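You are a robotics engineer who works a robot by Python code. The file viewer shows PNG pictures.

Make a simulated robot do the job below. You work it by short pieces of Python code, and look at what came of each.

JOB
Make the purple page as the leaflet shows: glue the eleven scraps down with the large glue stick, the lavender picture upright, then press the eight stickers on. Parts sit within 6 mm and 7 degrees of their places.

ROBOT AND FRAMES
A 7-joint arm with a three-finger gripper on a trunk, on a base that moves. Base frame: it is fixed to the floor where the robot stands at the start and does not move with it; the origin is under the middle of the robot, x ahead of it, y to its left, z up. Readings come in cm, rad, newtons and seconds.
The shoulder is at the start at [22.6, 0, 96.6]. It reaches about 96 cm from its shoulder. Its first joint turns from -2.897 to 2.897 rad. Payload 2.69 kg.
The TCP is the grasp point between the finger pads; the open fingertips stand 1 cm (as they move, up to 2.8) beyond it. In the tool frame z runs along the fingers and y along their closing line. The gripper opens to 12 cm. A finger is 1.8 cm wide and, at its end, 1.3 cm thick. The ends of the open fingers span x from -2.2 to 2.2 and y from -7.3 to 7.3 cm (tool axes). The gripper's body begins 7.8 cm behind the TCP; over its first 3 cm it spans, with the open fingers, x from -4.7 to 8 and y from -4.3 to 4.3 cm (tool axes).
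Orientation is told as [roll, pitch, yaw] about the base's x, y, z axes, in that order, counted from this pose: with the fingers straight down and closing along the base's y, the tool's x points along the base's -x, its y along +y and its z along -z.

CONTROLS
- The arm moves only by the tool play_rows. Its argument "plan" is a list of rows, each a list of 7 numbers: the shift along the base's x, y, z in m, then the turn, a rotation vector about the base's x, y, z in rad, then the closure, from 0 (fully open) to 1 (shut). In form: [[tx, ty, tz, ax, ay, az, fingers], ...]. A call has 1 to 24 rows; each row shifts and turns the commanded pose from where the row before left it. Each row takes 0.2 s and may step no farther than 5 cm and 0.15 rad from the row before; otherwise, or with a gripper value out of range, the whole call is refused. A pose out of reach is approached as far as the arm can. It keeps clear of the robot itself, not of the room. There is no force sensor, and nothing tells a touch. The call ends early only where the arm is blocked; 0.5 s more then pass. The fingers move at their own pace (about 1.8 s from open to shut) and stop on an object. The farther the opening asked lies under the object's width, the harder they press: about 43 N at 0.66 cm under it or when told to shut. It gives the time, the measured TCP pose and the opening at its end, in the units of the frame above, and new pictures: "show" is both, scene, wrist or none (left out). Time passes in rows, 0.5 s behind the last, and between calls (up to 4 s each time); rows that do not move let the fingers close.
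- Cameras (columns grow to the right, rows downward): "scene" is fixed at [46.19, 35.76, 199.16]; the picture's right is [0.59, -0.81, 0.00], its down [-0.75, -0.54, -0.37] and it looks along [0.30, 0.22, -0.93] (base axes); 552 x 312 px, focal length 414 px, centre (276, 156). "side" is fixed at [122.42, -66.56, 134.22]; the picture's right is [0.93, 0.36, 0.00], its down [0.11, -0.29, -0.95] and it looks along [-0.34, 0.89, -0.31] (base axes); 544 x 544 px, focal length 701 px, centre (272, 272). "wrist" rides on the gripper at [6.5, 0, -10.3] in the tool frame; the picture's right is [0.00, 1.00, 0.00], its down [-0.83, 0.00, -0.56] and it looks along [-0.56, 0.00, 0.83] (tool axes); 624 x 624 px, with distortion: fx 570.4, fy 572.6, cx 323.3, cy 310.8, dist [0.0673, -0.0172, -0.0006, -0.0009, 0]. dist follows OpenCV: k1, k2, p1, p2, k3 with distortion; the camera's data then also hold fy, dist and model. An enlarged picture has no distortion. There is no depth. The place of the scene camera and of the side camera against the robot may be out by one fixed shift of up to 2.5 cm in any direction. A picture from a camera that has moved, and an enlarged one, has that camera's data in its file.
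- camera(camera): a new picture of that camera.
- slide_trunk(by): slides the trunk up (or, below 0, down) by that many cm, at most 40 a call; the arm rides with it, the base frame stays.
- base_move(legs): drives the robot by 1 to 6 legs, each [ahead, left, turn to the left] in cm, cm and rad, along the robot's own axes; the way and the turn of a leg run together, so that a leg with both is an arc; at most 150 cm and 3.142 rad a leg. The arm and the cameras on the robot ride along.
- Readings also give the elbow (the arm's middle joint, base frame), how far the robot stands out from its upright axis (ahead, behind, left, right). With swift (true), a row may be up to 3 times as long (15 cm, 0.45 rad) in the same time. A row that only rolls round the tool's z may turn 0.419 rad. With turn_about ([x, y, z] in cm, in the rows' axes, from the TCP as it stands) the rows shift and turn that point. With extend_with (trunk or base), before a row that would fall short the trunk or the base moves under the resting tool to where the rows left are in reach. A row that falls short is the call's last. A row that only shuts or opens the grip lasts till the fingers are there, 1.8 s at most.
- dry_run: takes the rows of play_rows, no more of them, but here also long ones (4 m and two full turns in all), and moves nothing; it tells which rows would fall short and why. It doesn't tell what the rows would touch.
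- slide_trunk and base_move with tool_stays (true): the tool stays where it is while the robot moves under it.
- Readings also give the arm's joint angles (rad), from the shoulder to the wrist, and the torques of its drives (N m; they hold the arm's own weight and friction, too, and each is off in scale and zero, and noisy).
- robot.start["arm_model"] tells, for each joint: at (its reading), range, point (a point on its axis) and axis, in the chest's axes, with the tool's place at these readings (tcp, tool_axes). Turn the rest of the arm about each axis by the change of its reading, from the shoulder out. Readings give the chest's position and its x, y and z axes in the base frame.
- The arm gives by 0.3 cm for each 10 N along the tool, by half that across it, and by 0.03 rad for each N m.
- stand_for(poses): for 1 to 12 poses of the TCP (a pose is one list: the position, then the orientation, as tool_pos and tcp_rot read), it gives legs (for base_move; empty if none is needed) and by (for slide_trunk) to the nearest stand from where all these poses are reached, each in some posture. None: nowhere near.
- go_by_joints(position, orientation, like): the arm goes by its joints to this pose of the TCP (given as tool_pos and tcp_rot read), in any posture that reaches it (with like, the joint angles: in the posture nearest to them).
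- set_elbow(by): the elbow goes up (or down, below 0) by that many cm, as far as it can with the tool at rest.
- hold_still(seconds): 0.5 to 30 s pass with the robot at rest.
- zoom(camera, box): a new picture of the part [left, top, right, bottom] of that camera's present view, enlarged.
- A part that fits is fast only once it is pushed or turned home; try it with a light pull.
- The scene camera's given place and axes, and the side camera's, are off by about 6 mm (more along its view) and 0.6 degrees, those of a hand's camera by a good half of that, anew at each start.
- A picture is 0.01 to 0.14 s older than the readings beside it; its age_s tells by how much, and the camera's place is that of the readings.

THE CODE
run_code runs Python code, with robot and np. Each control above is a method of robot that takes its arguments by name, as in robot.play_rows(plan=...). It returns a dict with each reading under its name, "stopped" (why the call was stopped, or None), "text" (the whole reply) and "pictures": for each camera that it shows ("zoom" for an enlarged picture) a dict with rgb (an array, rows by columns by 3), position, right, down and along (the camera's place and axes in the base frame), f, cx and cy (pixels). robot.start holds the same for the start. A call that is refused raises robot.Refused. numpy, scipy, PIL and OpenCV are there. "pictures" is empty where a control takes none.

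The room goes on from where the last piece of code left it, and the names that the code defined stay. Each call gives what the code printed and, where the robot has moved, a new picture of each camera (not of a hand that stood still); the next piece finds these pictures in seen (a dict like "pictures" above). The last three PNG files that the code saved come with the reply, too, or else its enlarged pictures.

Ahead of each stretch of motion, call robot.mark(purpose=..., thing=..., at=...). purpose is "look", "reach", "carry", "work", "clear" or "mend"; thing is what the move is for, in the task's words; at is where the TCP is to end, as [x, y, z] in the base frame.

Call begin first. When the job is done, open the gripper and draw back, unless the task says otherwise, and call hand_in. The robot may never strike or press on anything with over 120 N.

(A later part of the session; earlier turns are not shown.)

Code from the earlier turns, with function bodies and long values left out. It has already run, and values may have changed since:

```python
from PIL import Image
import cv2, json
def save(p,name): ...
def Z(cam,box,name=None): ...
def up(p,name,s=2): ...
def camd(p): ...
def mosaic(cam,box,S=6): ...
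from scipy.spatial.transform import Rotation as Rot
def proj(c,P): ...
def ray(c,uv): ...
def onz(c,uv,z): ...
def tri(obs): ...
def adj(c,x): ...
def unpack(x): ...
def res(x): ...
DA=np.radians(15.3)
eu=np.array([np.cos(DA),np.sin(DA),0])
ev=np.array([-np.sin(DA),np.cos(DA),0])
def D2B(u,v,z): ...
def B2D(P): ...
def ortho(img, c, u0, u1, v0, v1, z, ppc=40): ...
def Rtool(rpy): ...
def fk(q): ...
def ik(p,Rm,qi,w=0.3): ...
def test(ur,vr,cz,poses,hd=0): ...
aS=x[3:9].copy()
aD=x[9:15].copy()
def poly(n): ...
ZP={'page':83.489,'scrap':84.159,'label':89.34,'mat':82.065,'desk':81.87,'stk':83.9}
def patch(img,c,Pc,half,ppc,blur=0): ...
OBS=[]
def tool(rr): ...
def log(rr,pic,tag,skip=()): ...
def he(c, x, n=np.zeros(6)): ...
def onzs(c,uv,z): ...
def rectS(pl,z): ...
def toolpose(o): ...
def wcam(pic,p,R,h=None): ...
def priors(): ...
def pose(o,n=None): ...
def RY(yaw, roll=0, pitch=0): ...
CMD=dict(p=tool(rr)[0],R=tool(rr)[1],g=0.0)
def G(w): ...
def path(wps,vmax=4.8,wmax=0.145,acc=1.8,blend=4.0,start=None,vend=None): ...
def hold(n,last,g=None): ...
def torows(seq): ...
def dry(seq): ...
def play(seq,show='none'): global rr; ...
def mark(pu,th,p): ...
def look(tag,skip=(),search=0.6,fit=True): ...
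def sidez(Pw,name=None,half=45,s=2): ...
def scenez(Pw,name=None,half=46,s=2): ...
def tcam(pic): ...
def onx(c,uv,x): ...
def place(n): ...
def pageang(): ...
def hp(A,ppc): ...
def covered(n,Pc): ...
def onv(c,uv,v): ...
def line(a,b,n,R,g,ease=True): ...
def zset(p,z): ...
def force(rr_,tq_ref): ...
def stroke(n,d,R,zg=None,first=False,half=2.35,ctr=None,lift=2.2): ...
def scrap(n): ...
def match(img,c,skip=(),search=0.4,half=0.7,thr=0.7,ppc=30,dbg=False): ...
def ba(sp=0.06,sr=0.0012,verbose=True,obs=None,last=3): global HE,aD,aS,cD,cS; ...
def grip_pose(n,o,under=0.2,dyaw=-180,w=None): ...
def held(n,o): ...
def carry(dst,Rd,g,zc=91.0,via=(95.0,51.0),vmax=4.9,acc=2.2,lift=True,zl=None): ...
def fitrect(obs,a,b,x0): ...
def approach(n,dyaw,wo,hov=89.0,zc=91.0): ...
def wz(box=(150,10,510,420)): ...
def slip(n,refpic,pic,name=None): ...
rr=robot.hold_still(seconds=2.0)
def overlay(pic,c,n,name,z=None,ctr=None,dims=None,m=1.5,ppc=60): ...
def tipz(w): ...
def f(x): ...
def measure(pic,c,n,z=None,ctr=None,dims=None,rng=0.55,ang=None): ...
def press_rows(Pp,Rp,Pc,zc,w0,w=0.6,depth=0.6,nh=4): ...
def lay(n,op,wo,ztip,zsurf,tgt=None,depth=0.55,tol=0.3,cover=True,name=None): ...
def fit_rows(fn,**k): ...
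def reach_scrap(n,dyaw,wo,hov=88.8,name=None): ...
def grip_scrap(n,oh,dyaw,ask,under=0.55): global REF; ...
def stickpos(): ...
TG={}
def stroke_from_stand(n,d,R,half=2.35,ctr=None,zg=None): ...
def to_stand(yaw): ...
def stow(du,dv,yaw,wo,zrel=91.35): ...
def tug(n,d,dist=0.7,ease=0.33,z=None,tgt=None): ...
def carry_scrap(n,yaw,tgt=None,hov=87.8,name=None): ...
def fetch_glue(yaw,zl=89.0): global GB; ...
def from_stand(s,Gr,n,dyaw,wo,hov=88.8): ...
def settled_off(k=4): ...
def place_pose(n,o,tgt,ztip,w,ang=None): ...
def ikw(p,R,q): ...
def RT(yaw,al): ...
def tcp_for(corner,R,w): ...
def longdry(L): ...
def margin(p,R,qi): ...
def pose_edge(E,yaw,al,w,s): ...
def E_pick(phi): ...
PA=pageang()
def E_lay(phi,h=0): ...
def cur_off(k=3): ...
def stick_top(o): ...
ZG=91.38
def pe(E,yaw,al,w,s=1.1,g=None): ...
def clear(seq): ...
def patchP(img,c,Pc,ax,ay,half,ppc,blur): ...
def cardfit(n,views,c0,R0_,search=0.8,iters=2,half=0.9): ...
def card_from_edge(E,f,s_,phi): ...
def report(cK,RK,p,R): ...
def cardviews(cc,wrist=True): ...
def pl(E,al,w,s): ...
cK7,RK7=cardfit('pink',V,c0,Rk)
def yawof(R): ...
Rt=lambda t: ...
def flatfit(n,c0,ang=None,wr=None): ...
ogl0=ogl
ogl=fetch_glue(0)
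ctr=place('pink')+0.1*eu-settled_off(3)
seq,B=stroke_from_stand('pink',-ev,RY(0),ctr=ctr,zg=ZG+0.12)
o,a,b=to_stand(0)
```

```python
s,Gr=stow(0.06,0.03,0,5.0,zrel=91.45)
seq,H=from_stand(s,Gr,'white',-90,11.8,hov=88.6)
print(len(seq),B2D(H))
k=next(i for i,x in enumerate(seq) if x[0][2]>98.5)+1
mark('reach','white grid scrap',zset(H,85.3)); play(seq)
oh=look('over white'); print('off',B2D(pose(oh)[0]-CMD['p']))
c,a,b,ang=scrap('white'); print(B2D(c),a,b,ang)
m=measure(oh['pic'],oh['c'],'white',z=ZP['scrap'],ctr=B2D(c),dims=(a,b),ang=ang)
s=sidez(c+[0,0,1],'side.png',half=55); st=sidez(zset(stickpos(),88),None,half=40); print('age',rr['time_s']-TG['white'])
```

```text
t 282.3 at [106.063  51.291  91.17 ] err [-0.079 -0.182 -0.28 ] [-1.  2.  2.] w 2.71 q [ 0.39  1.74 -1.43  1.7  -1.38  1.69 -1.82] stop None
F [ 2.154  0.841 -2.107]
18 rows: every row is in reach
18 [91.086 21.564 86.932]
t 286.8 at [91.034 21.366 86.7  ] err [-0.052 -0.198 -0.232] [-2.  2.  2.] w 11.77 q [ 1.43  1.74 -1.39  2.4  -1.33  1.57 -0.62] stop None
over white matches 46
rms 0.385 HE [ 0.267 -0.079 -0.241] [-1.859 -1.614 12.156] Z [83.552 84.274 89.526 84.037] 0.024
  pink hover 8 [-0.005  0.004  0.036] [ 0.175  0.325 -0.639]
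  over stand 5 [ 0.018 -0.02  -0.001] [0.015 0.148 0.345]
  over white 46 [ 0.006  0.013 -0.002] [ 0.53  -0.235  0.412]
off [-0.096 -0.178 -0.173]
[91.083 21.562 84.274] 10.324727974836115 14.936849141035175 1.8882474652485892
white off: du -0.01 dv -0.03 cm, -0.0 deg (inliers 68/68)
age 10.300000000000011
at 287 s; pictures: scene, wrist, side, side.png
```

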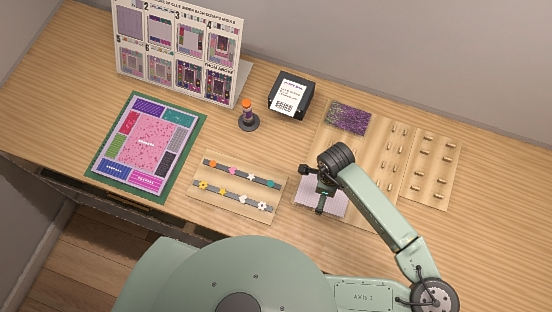

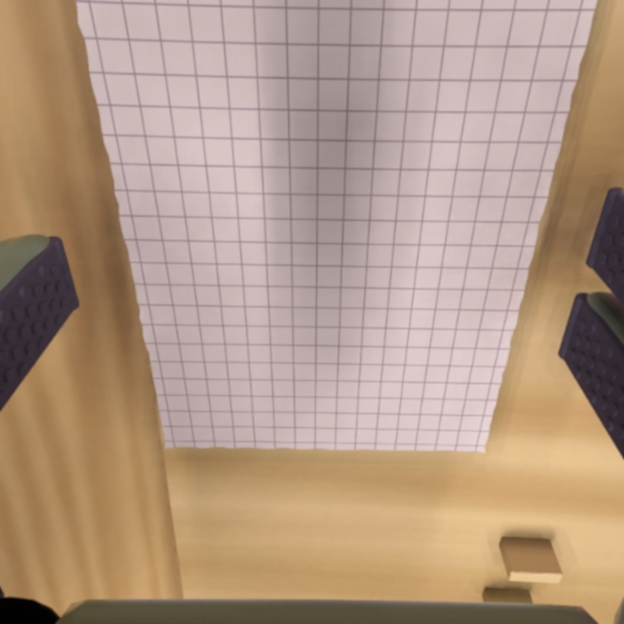

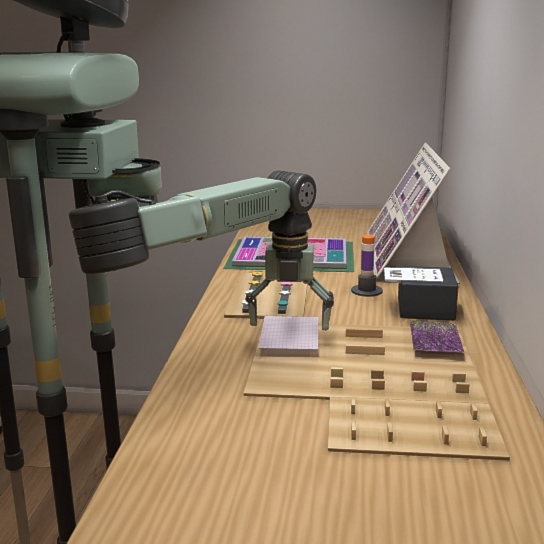

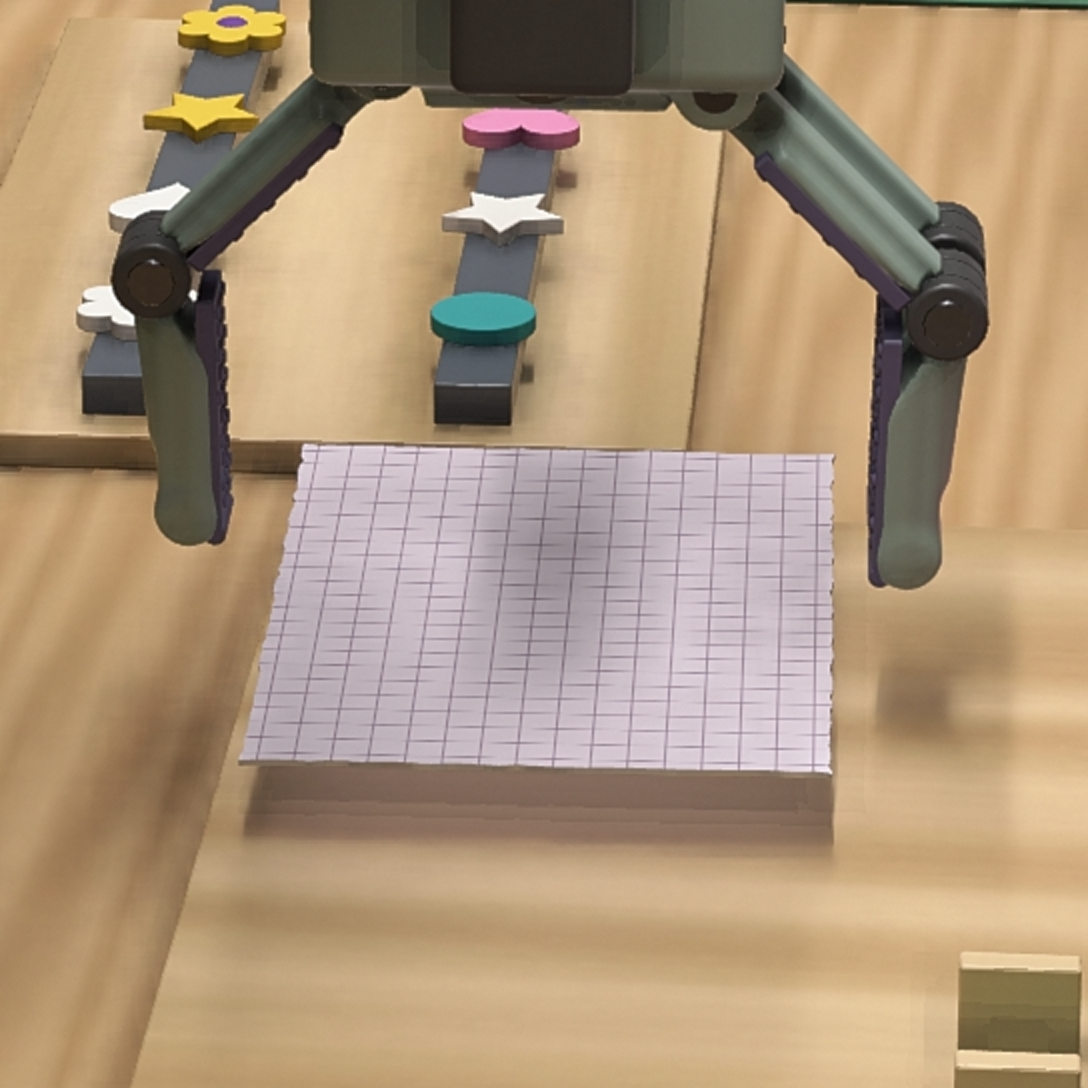

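```python
cam=adj(camd(s),aD); p,R=pose(oh); w=rr['gripper_width']
for x,y in[(-0.9,-w/2),(-2.2,w/2),(-0.9,-w/2-0.65),(-2.2,w/2+0.65)]:
    print(x,y,[(proj(cam,p+R@np.array([x,y,z]))[0]*2).round(0).tolist() for z in (tipz(w),tipz(w)+0.2)])
print(tipz(w))
q=np.array([[0,0,0]])
for sx in(-1,1): print((proj(cam,c+RY(ang)@np.array([sx*a/2,-b/2,0]))[0]*2).round(0))
```

```text
-0.9 -5.885 [[225.0, 544.0], [225.0, 554.0]]
-2.2 5.885 [[868.0, 586.0], [868.0, 596.0]]
-0.9 -6.535 [[190.0, 543.0], [190.0, 553.0]]
-2.2 6.535 [[904.0, 587.0], [904.0, 597.0]]
1.094875
[832. 772.]
[242. 759.]
at 287 s; pictures: none, as the robot has not moved
```

```python
og=grip_scrap('white',oh,-90,10.12,under=0.62)
s=sidez(scrap('white')[0]+[0,0,1],'side.png',half=50); print('age',rr['time_s']-TG['white'], B2D(pose(og)[0]))
```

```text
t 289.0 at [91.157 21.55  85.24 ] err [-0.022 -0.19  -0.153] [ 1. -0.  3.] w 10.43 q [ 1.42  1.72 -1.44  2.42 -1.38  1.55 -0.61] stop None
grip white matches 0
in tool [-0.001 -0.     0.947] yaw off -90.00025311130644
white off: du -0.00 dv -0.01 cm, -0.3 deg (inliers 60/63)
held [-0.013 -0.005  0.947] w 10.43
age 12.5 [91.083 21.562 85.221]
at 289 s; pictures: scene, wrist, side, side.png
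```

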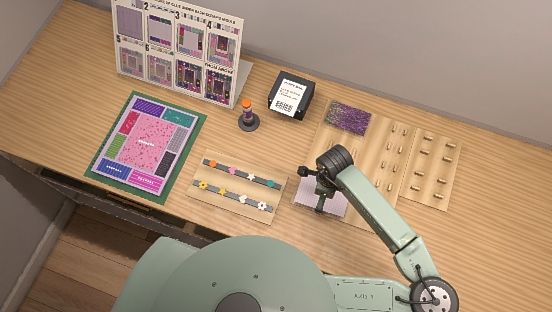

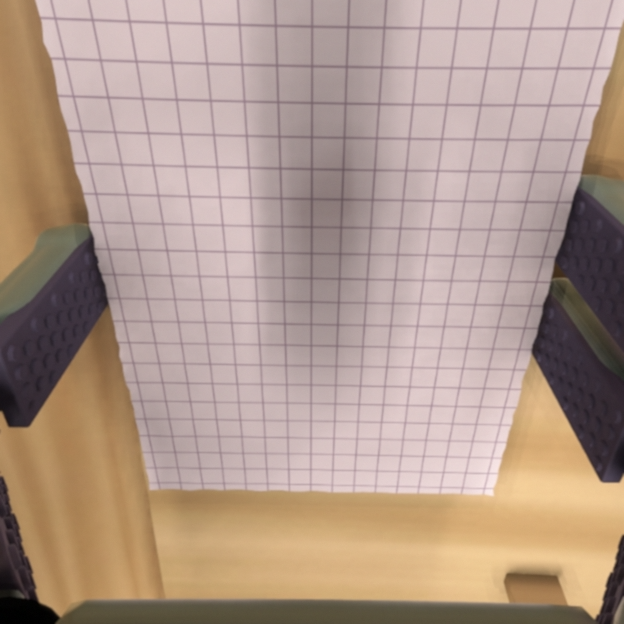

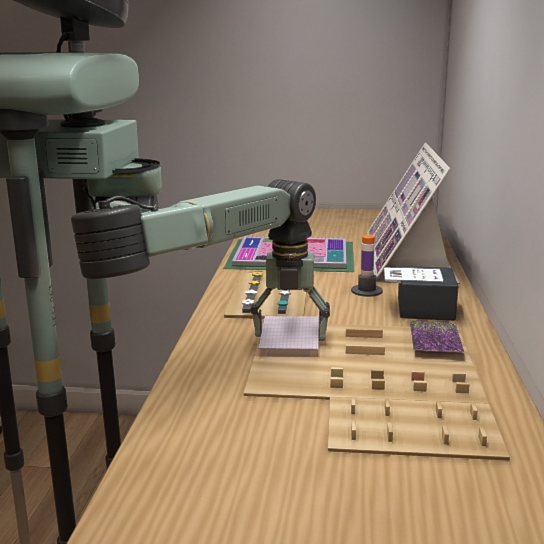

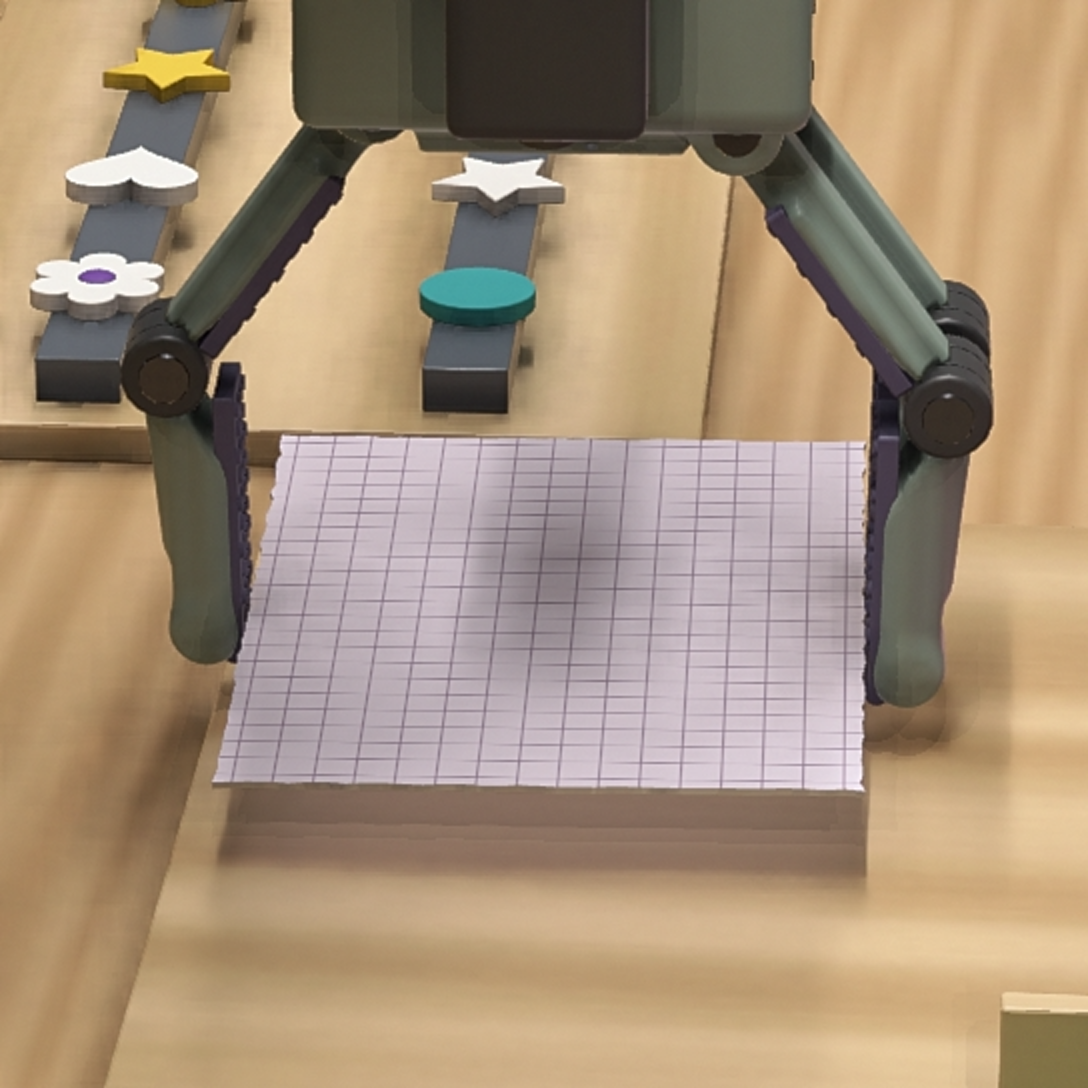

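```python
TC=place('pink')+0.1*eu+0.02*ev
op=carry_scrap('white',0,tgt=TC,hov=87.9,name='white grid')
s=sidez(TC+[0,0,1],'side.png',half=48); print('age',rr['time_s']-TG['white'])
```

```text
17 rows: every row is in reach
t 292.9 at [87.404 77.638 86.8  ] err [-0.16  -0.103  0.052] [ 2.  1. -1.] w 10.43 q [-0.31  1.76 -1.59  1.52 -1.38  1.56 -1.33] stop None
white over page matches 0
rms 0.386 HE [ 0.267 -0.079 -0.241] [-1.842 -1.613 12.158] Z [83.553 84.275 89.527 84.038] 0.024
  pink hover 8 [-0.004  0.005  0.036] [ 0.177  0.321 -0.64 ]
  over stand 5 [ 0.018 -0.019 -0.001] [0.016 0.148 0.345]
  over white 46 [ 0.006  0.013 -0.002] [ 0.529 -0.234  0.413]
off [-0.168 -0.132 -0.023]
white off: du 0.01 dv 0.03 cm, -0.6 deg (inliers 48/64)
age 16.399999999999977
at 293 s; pictures: scene, wrist, side, side.png
```

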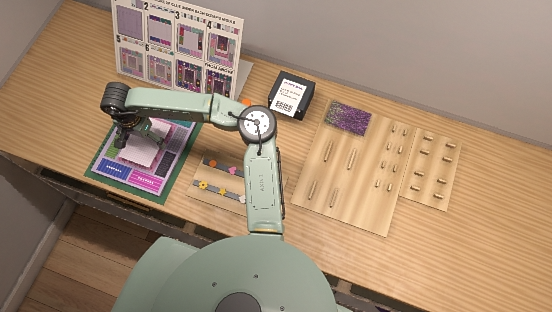

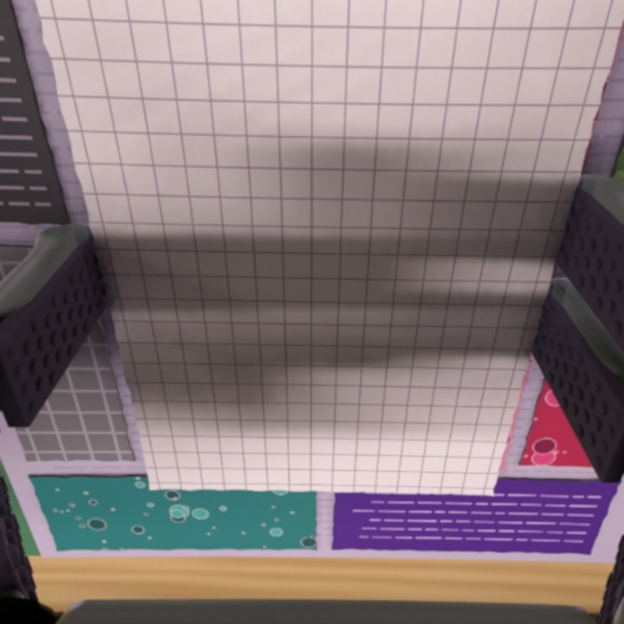

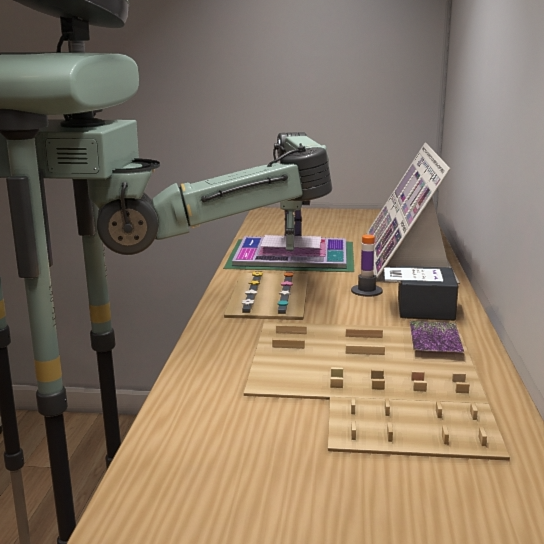

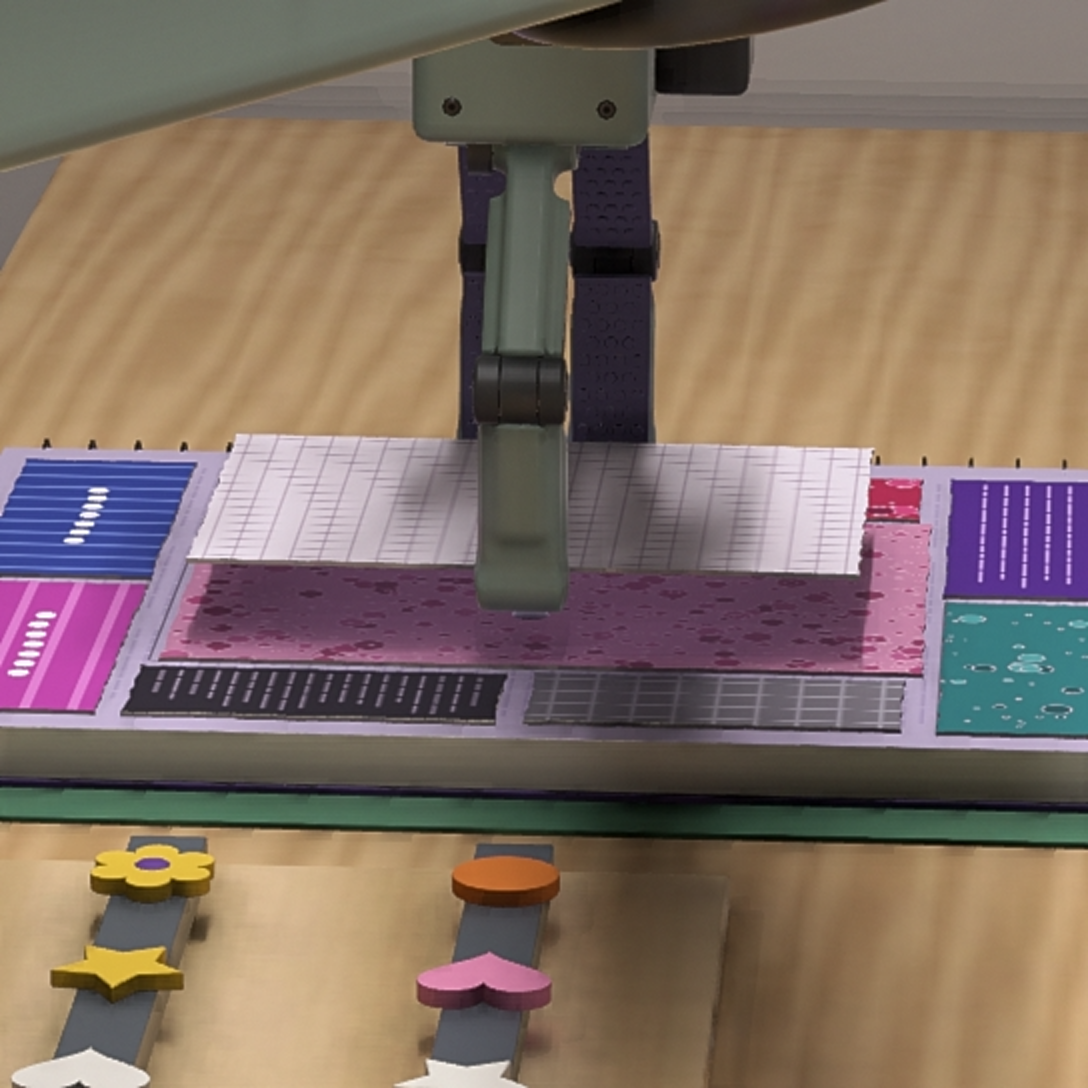

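```python
o=lay('white',op,11.4,ZP['page']+0.12+0.08,ZP['page']+0.24,tgt=TC,depth=0.6,name='white grid',tol=0.35)
print('age',rr['time_s']-TG['white'])
s=sidez(TC,'side.png',half=48); s2=scenez(TC,'scene.png',half=52)
camS=adj(camd(s2),aS)
m=measure(s2,camS,'white',z=ZP['page']+0.24,ctr=B2D(place('pink')))
```

```text
t 294.4 at [87.619 77.818 85.48 ] err [-0.029 -0.14  -0.008] [ 2.  4. -4.] w 11.39 q [-0.31  1.74 -1.6   1.51 -1.4   1.55 -1.33] stop None
white laid matches 0
rms 0.386 HE [ 0.267 -0.08  -0.241] [-1.836 -1.622 12.163] Z [83.553 84.275 89.527 84.038] 0.024
  pink hover 8 [-0.004  0.004  0.036] [ 0.177  0.32  -0.639]
  over stand 5 [ 0.018 -0.02  -0.001] [0.015 0.148 0.344]
  over white 46 [ 0.006  0.013 -0.002] [ 0.528 -0.235  0.414]
white off: du -0.06 dv 0.07 cm, -0.1 deg (inliers 62/66)
t 297.5 at [87.706 77.908 86.54 ] err [-0.038  0.041  0.614] [ 3.  1. -4.] w 0.29 q [-0.32  1.75 -1.59  1.5  -1.39  1.56 -1.34] stop None
press N 10.59869782754192
white pressed matches 0
age 21.0
white off: du 0.02 dv 0.04 cm, -0.1 deg (inliers 68/91)
at 298 s; pictures: scene, wrist, side, ov_white.png, side.png, scene.png
```

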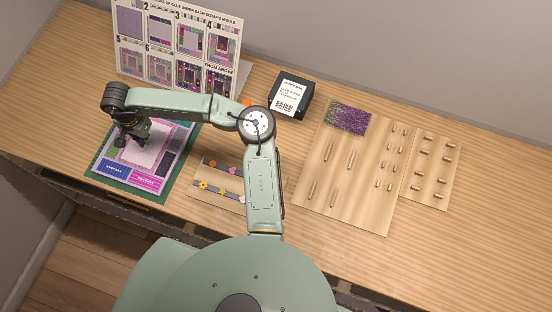

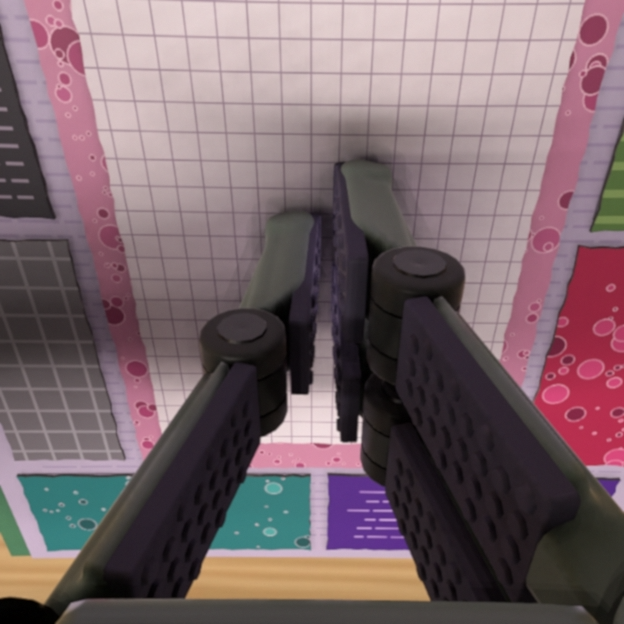

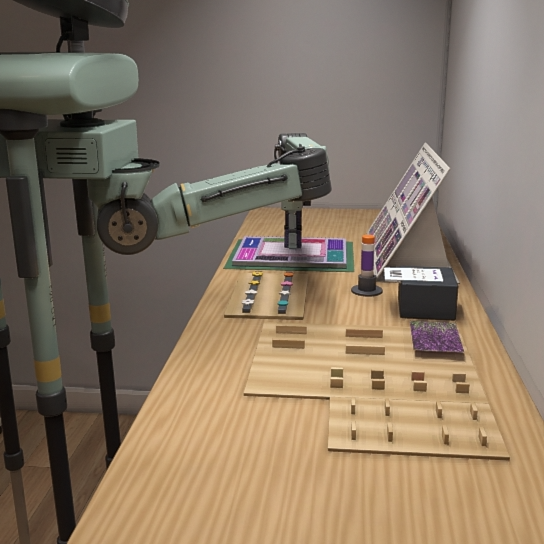

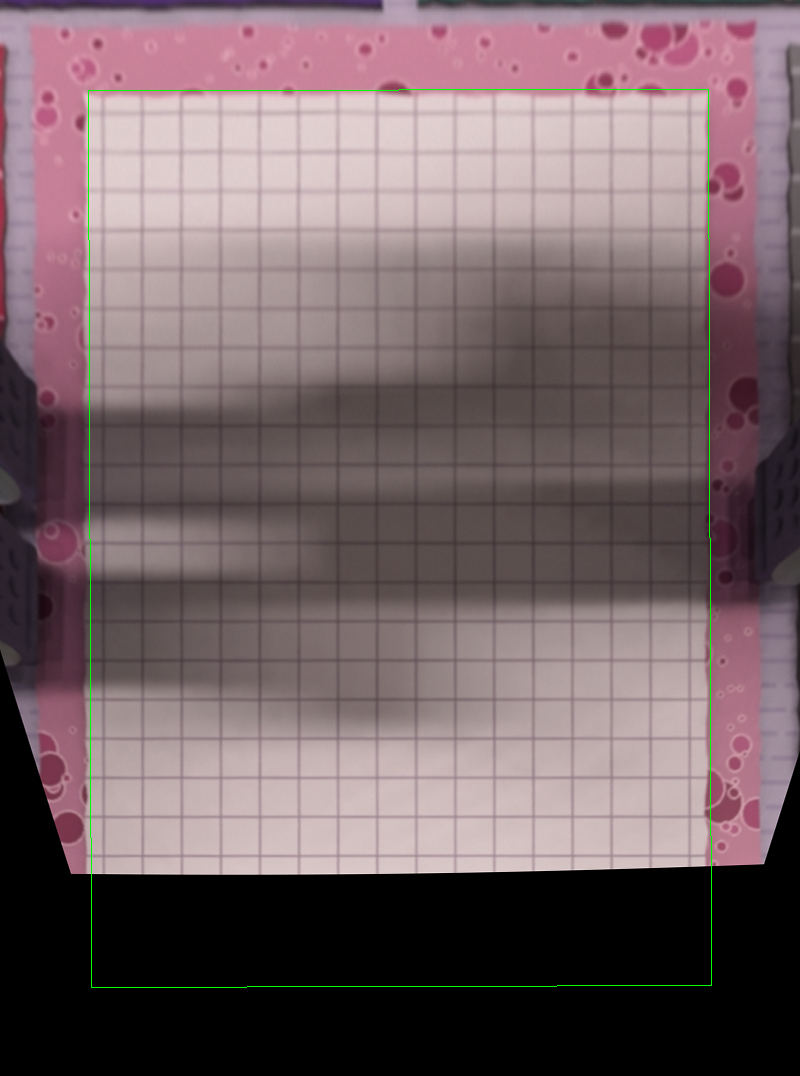

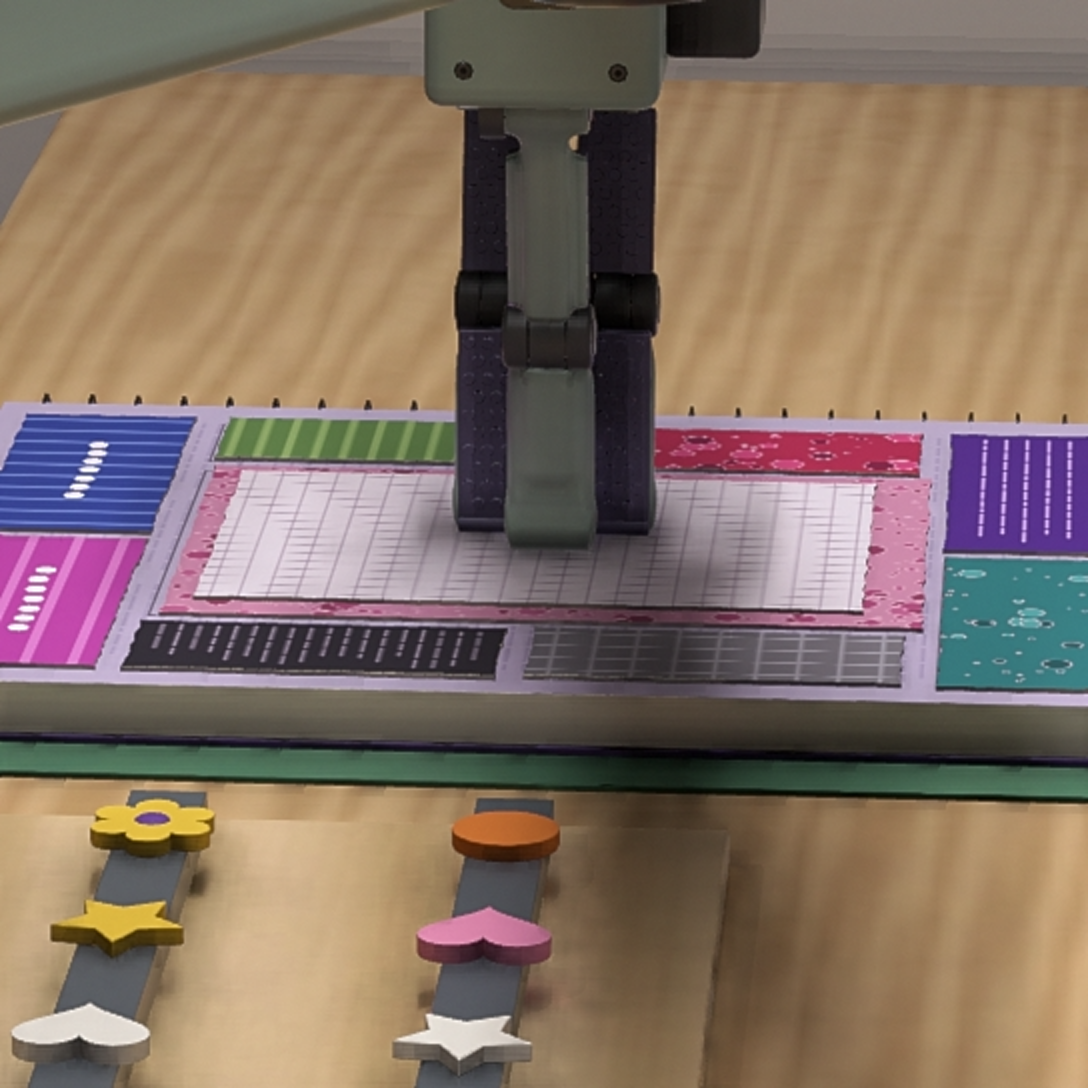

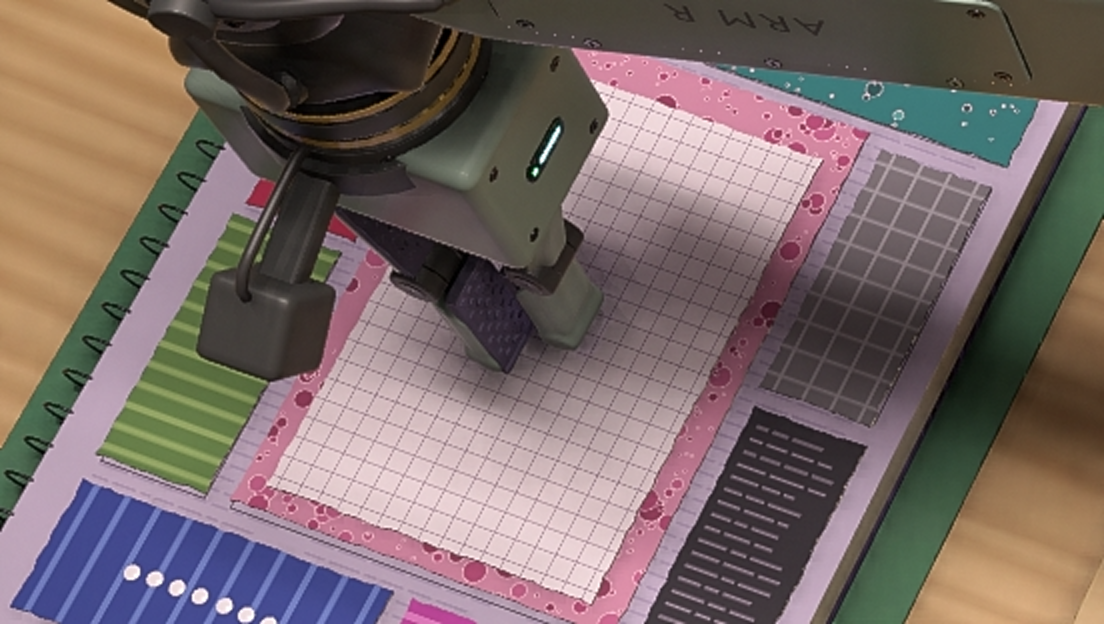

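```python
ogl0=ogl
ogl=fetch_glue(0)
print(B2D(pose(ogl)[0]),B2D(pose(ogl0)[0]))
a=sidez(CMD['p']-[0,0,3],None,half=30)
Image.fromarray(np.hstack([cv2.resize(a['rgb'],(624,624)),ogl['pic']['rgb'],ogl0['pic']['rgb']])).save('g.png')
```

```text
17 rows: every row is in reach
t 302.1 at [106.013  51.221  91.39 ] err [-0.097 -0.223  0.03 ] [-1.  2. -0.] w 2.69 q [ 0.39  1.76 -1.44  1.7  -1.37  1.68 -1.82] stop None
stick w 2.69
stick gripped matches 2
[105.968  51.219  91.386] [106.085  51.286  91.221]
at 302 s; pictures: scene, wrist, side, g.png
```

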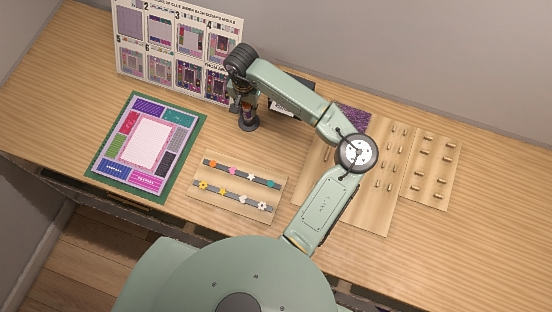

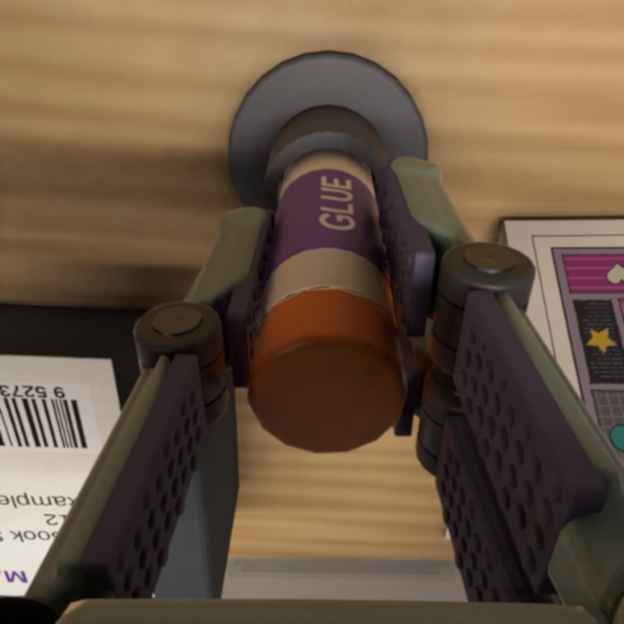

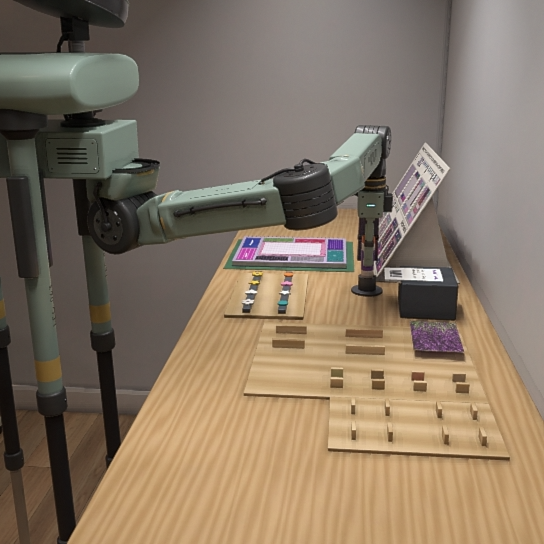

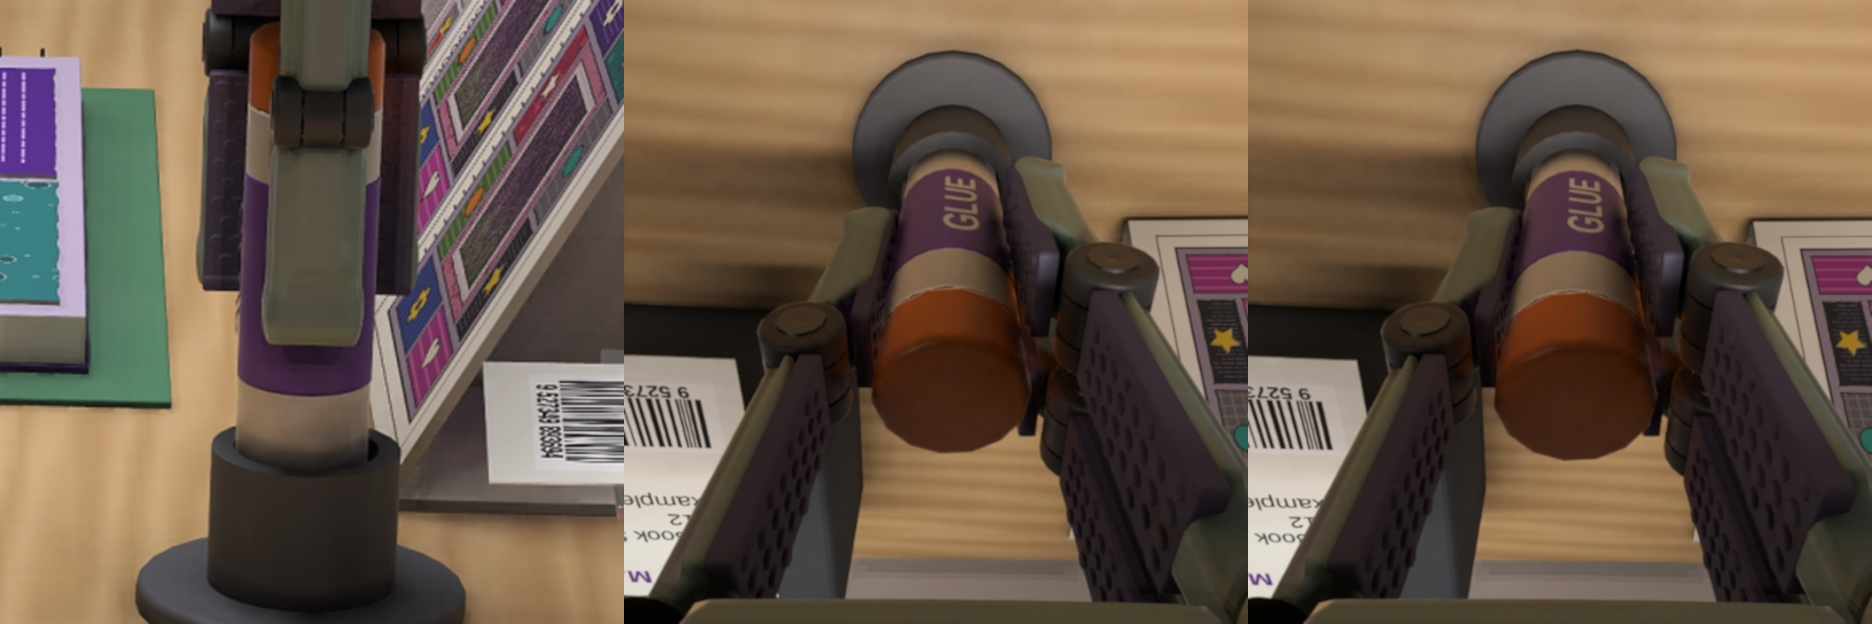

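```python
ctr=place('pink')+0.1*eu-settled_off(2)
seq,B=stroke_from_stand('pink',-ev,RY(0),ctr=ctr,zg=ZG+0.24+0.03)
if 'every row' not in dry(seq): raise RuntimeError
mark('work','glue stroke for the lavender picture',B)
play(seq); TG['lav']=rr['time_s']-1.6
o=look('stroke lav',fit=False); print(B2D(pose(o)[0]-CMD['p']))
o,a,b=to_stand(0)
s=scenez(place('pink'),'scene.png',half=46)
```

```text
19 rows: every row is in reach
t 306.2 at [87.744 75.316 91.5  ] err [ 0.088 -0.08  -0.15 ] [-0.  1. -2.] w 2.04 q [-0.25  1.82 -1.52  1.57 -1.32  1.62 -1.32] stop None
stroke lav matches 0
[ 0.016 -0.129 -0.119]
12 rows: every row is in reach
t 309.0 at [106.115  51.214  94.86 ] err [ 0.005 -0.23  -0.14 ] [-1. -0. -2.] w 2.04 q [ 0.38  1.8  -1.38  1.66 -1.33  1.74 -1.83] stop None
over stand matches 6
tcp [106.137  51.236  94.838] at grip [105.969  51.219  91.386]
at 309 s; pictures: scene, wrist, side, stand.png, scene.png
```

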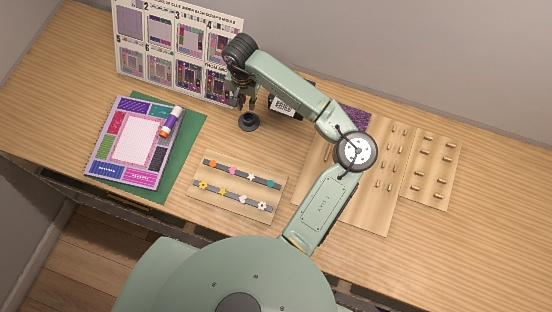

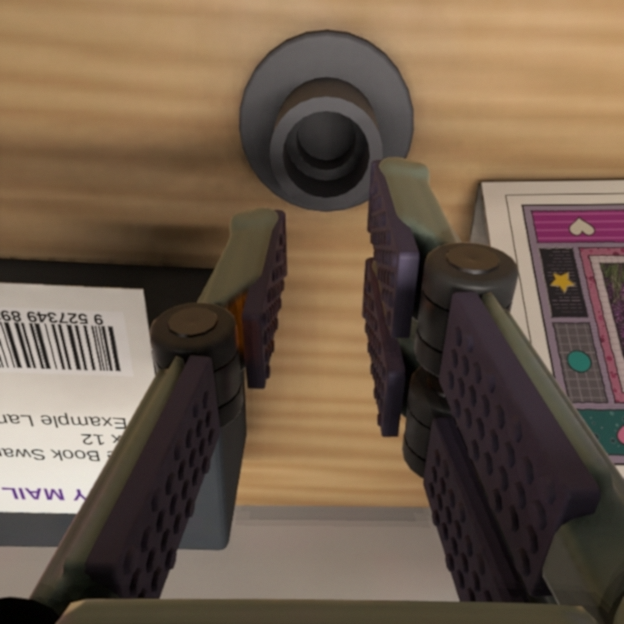

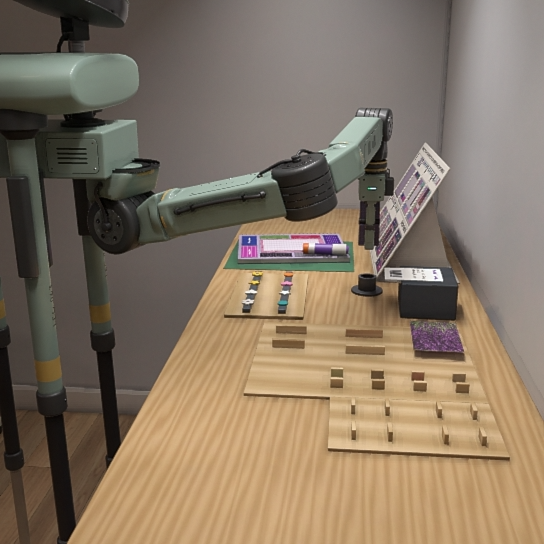

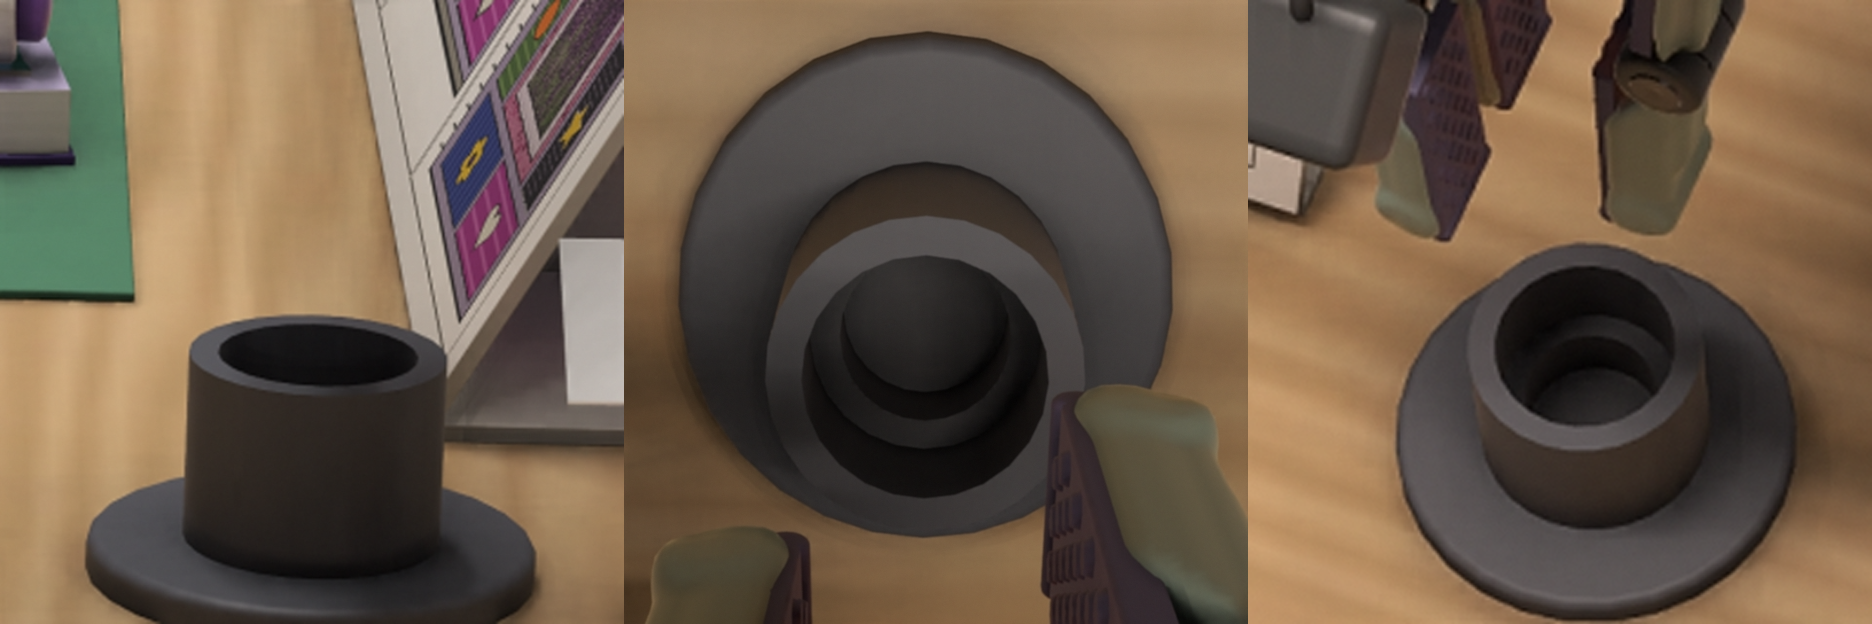

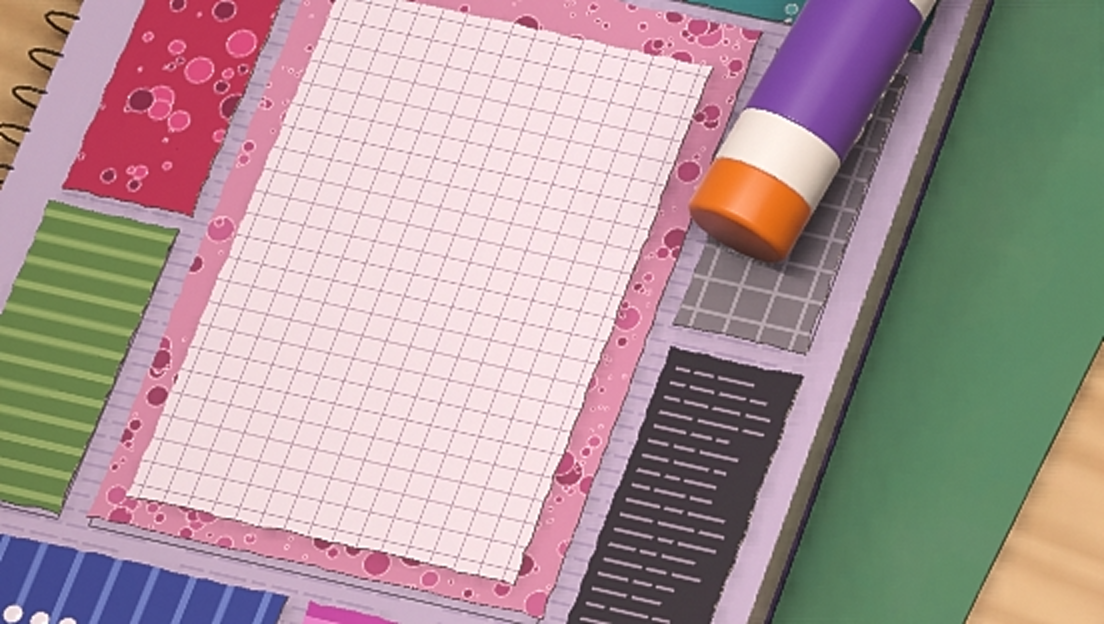

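```python
s=scenez(place('pink')+2*eu,'scene.png',half=92)
s2=sidez(place('pink')+2*eu,'side.png',half=70)
save(OBS[-2]['pic'],'w.png'); print(OBS[-2]['tag'])
print(rr['text'])
```

```text
stroke lav
time_s: 309.0
tool_pos: [88.84, 77.4, 94.86]
tcp_rot: [-0.001, 0.0, 0.265]
gripper_width: 2.04
joint angles: [0.379, 1.796, -1.384, 1.655, -1.328, 1.735, -1.831]
joint torques: [0.32, 15.82, 9.24, -2.08, 0.0, 0.01, 0.0]
elbow: [85.75, 42.04, 111.87]
joints allow a turn about the tool's z of: [4.887, -1.222]
trunk travel left (down, up): [-60.8, 0.5]
robot x, y, heading: [28.56, 36.61, 0.258]
stands out: [73.3, 30.6, 30.6, 30.6]
chest position: [40.82, 40.22, 103.08]
chest axes: [[0.9667, 0.2561, 0.0], [-0.2561, 0.9667, 0.0], [0.0, 0.0, 1.0]]
at 309 s; pictures: scene.png, side.png, w.png
```

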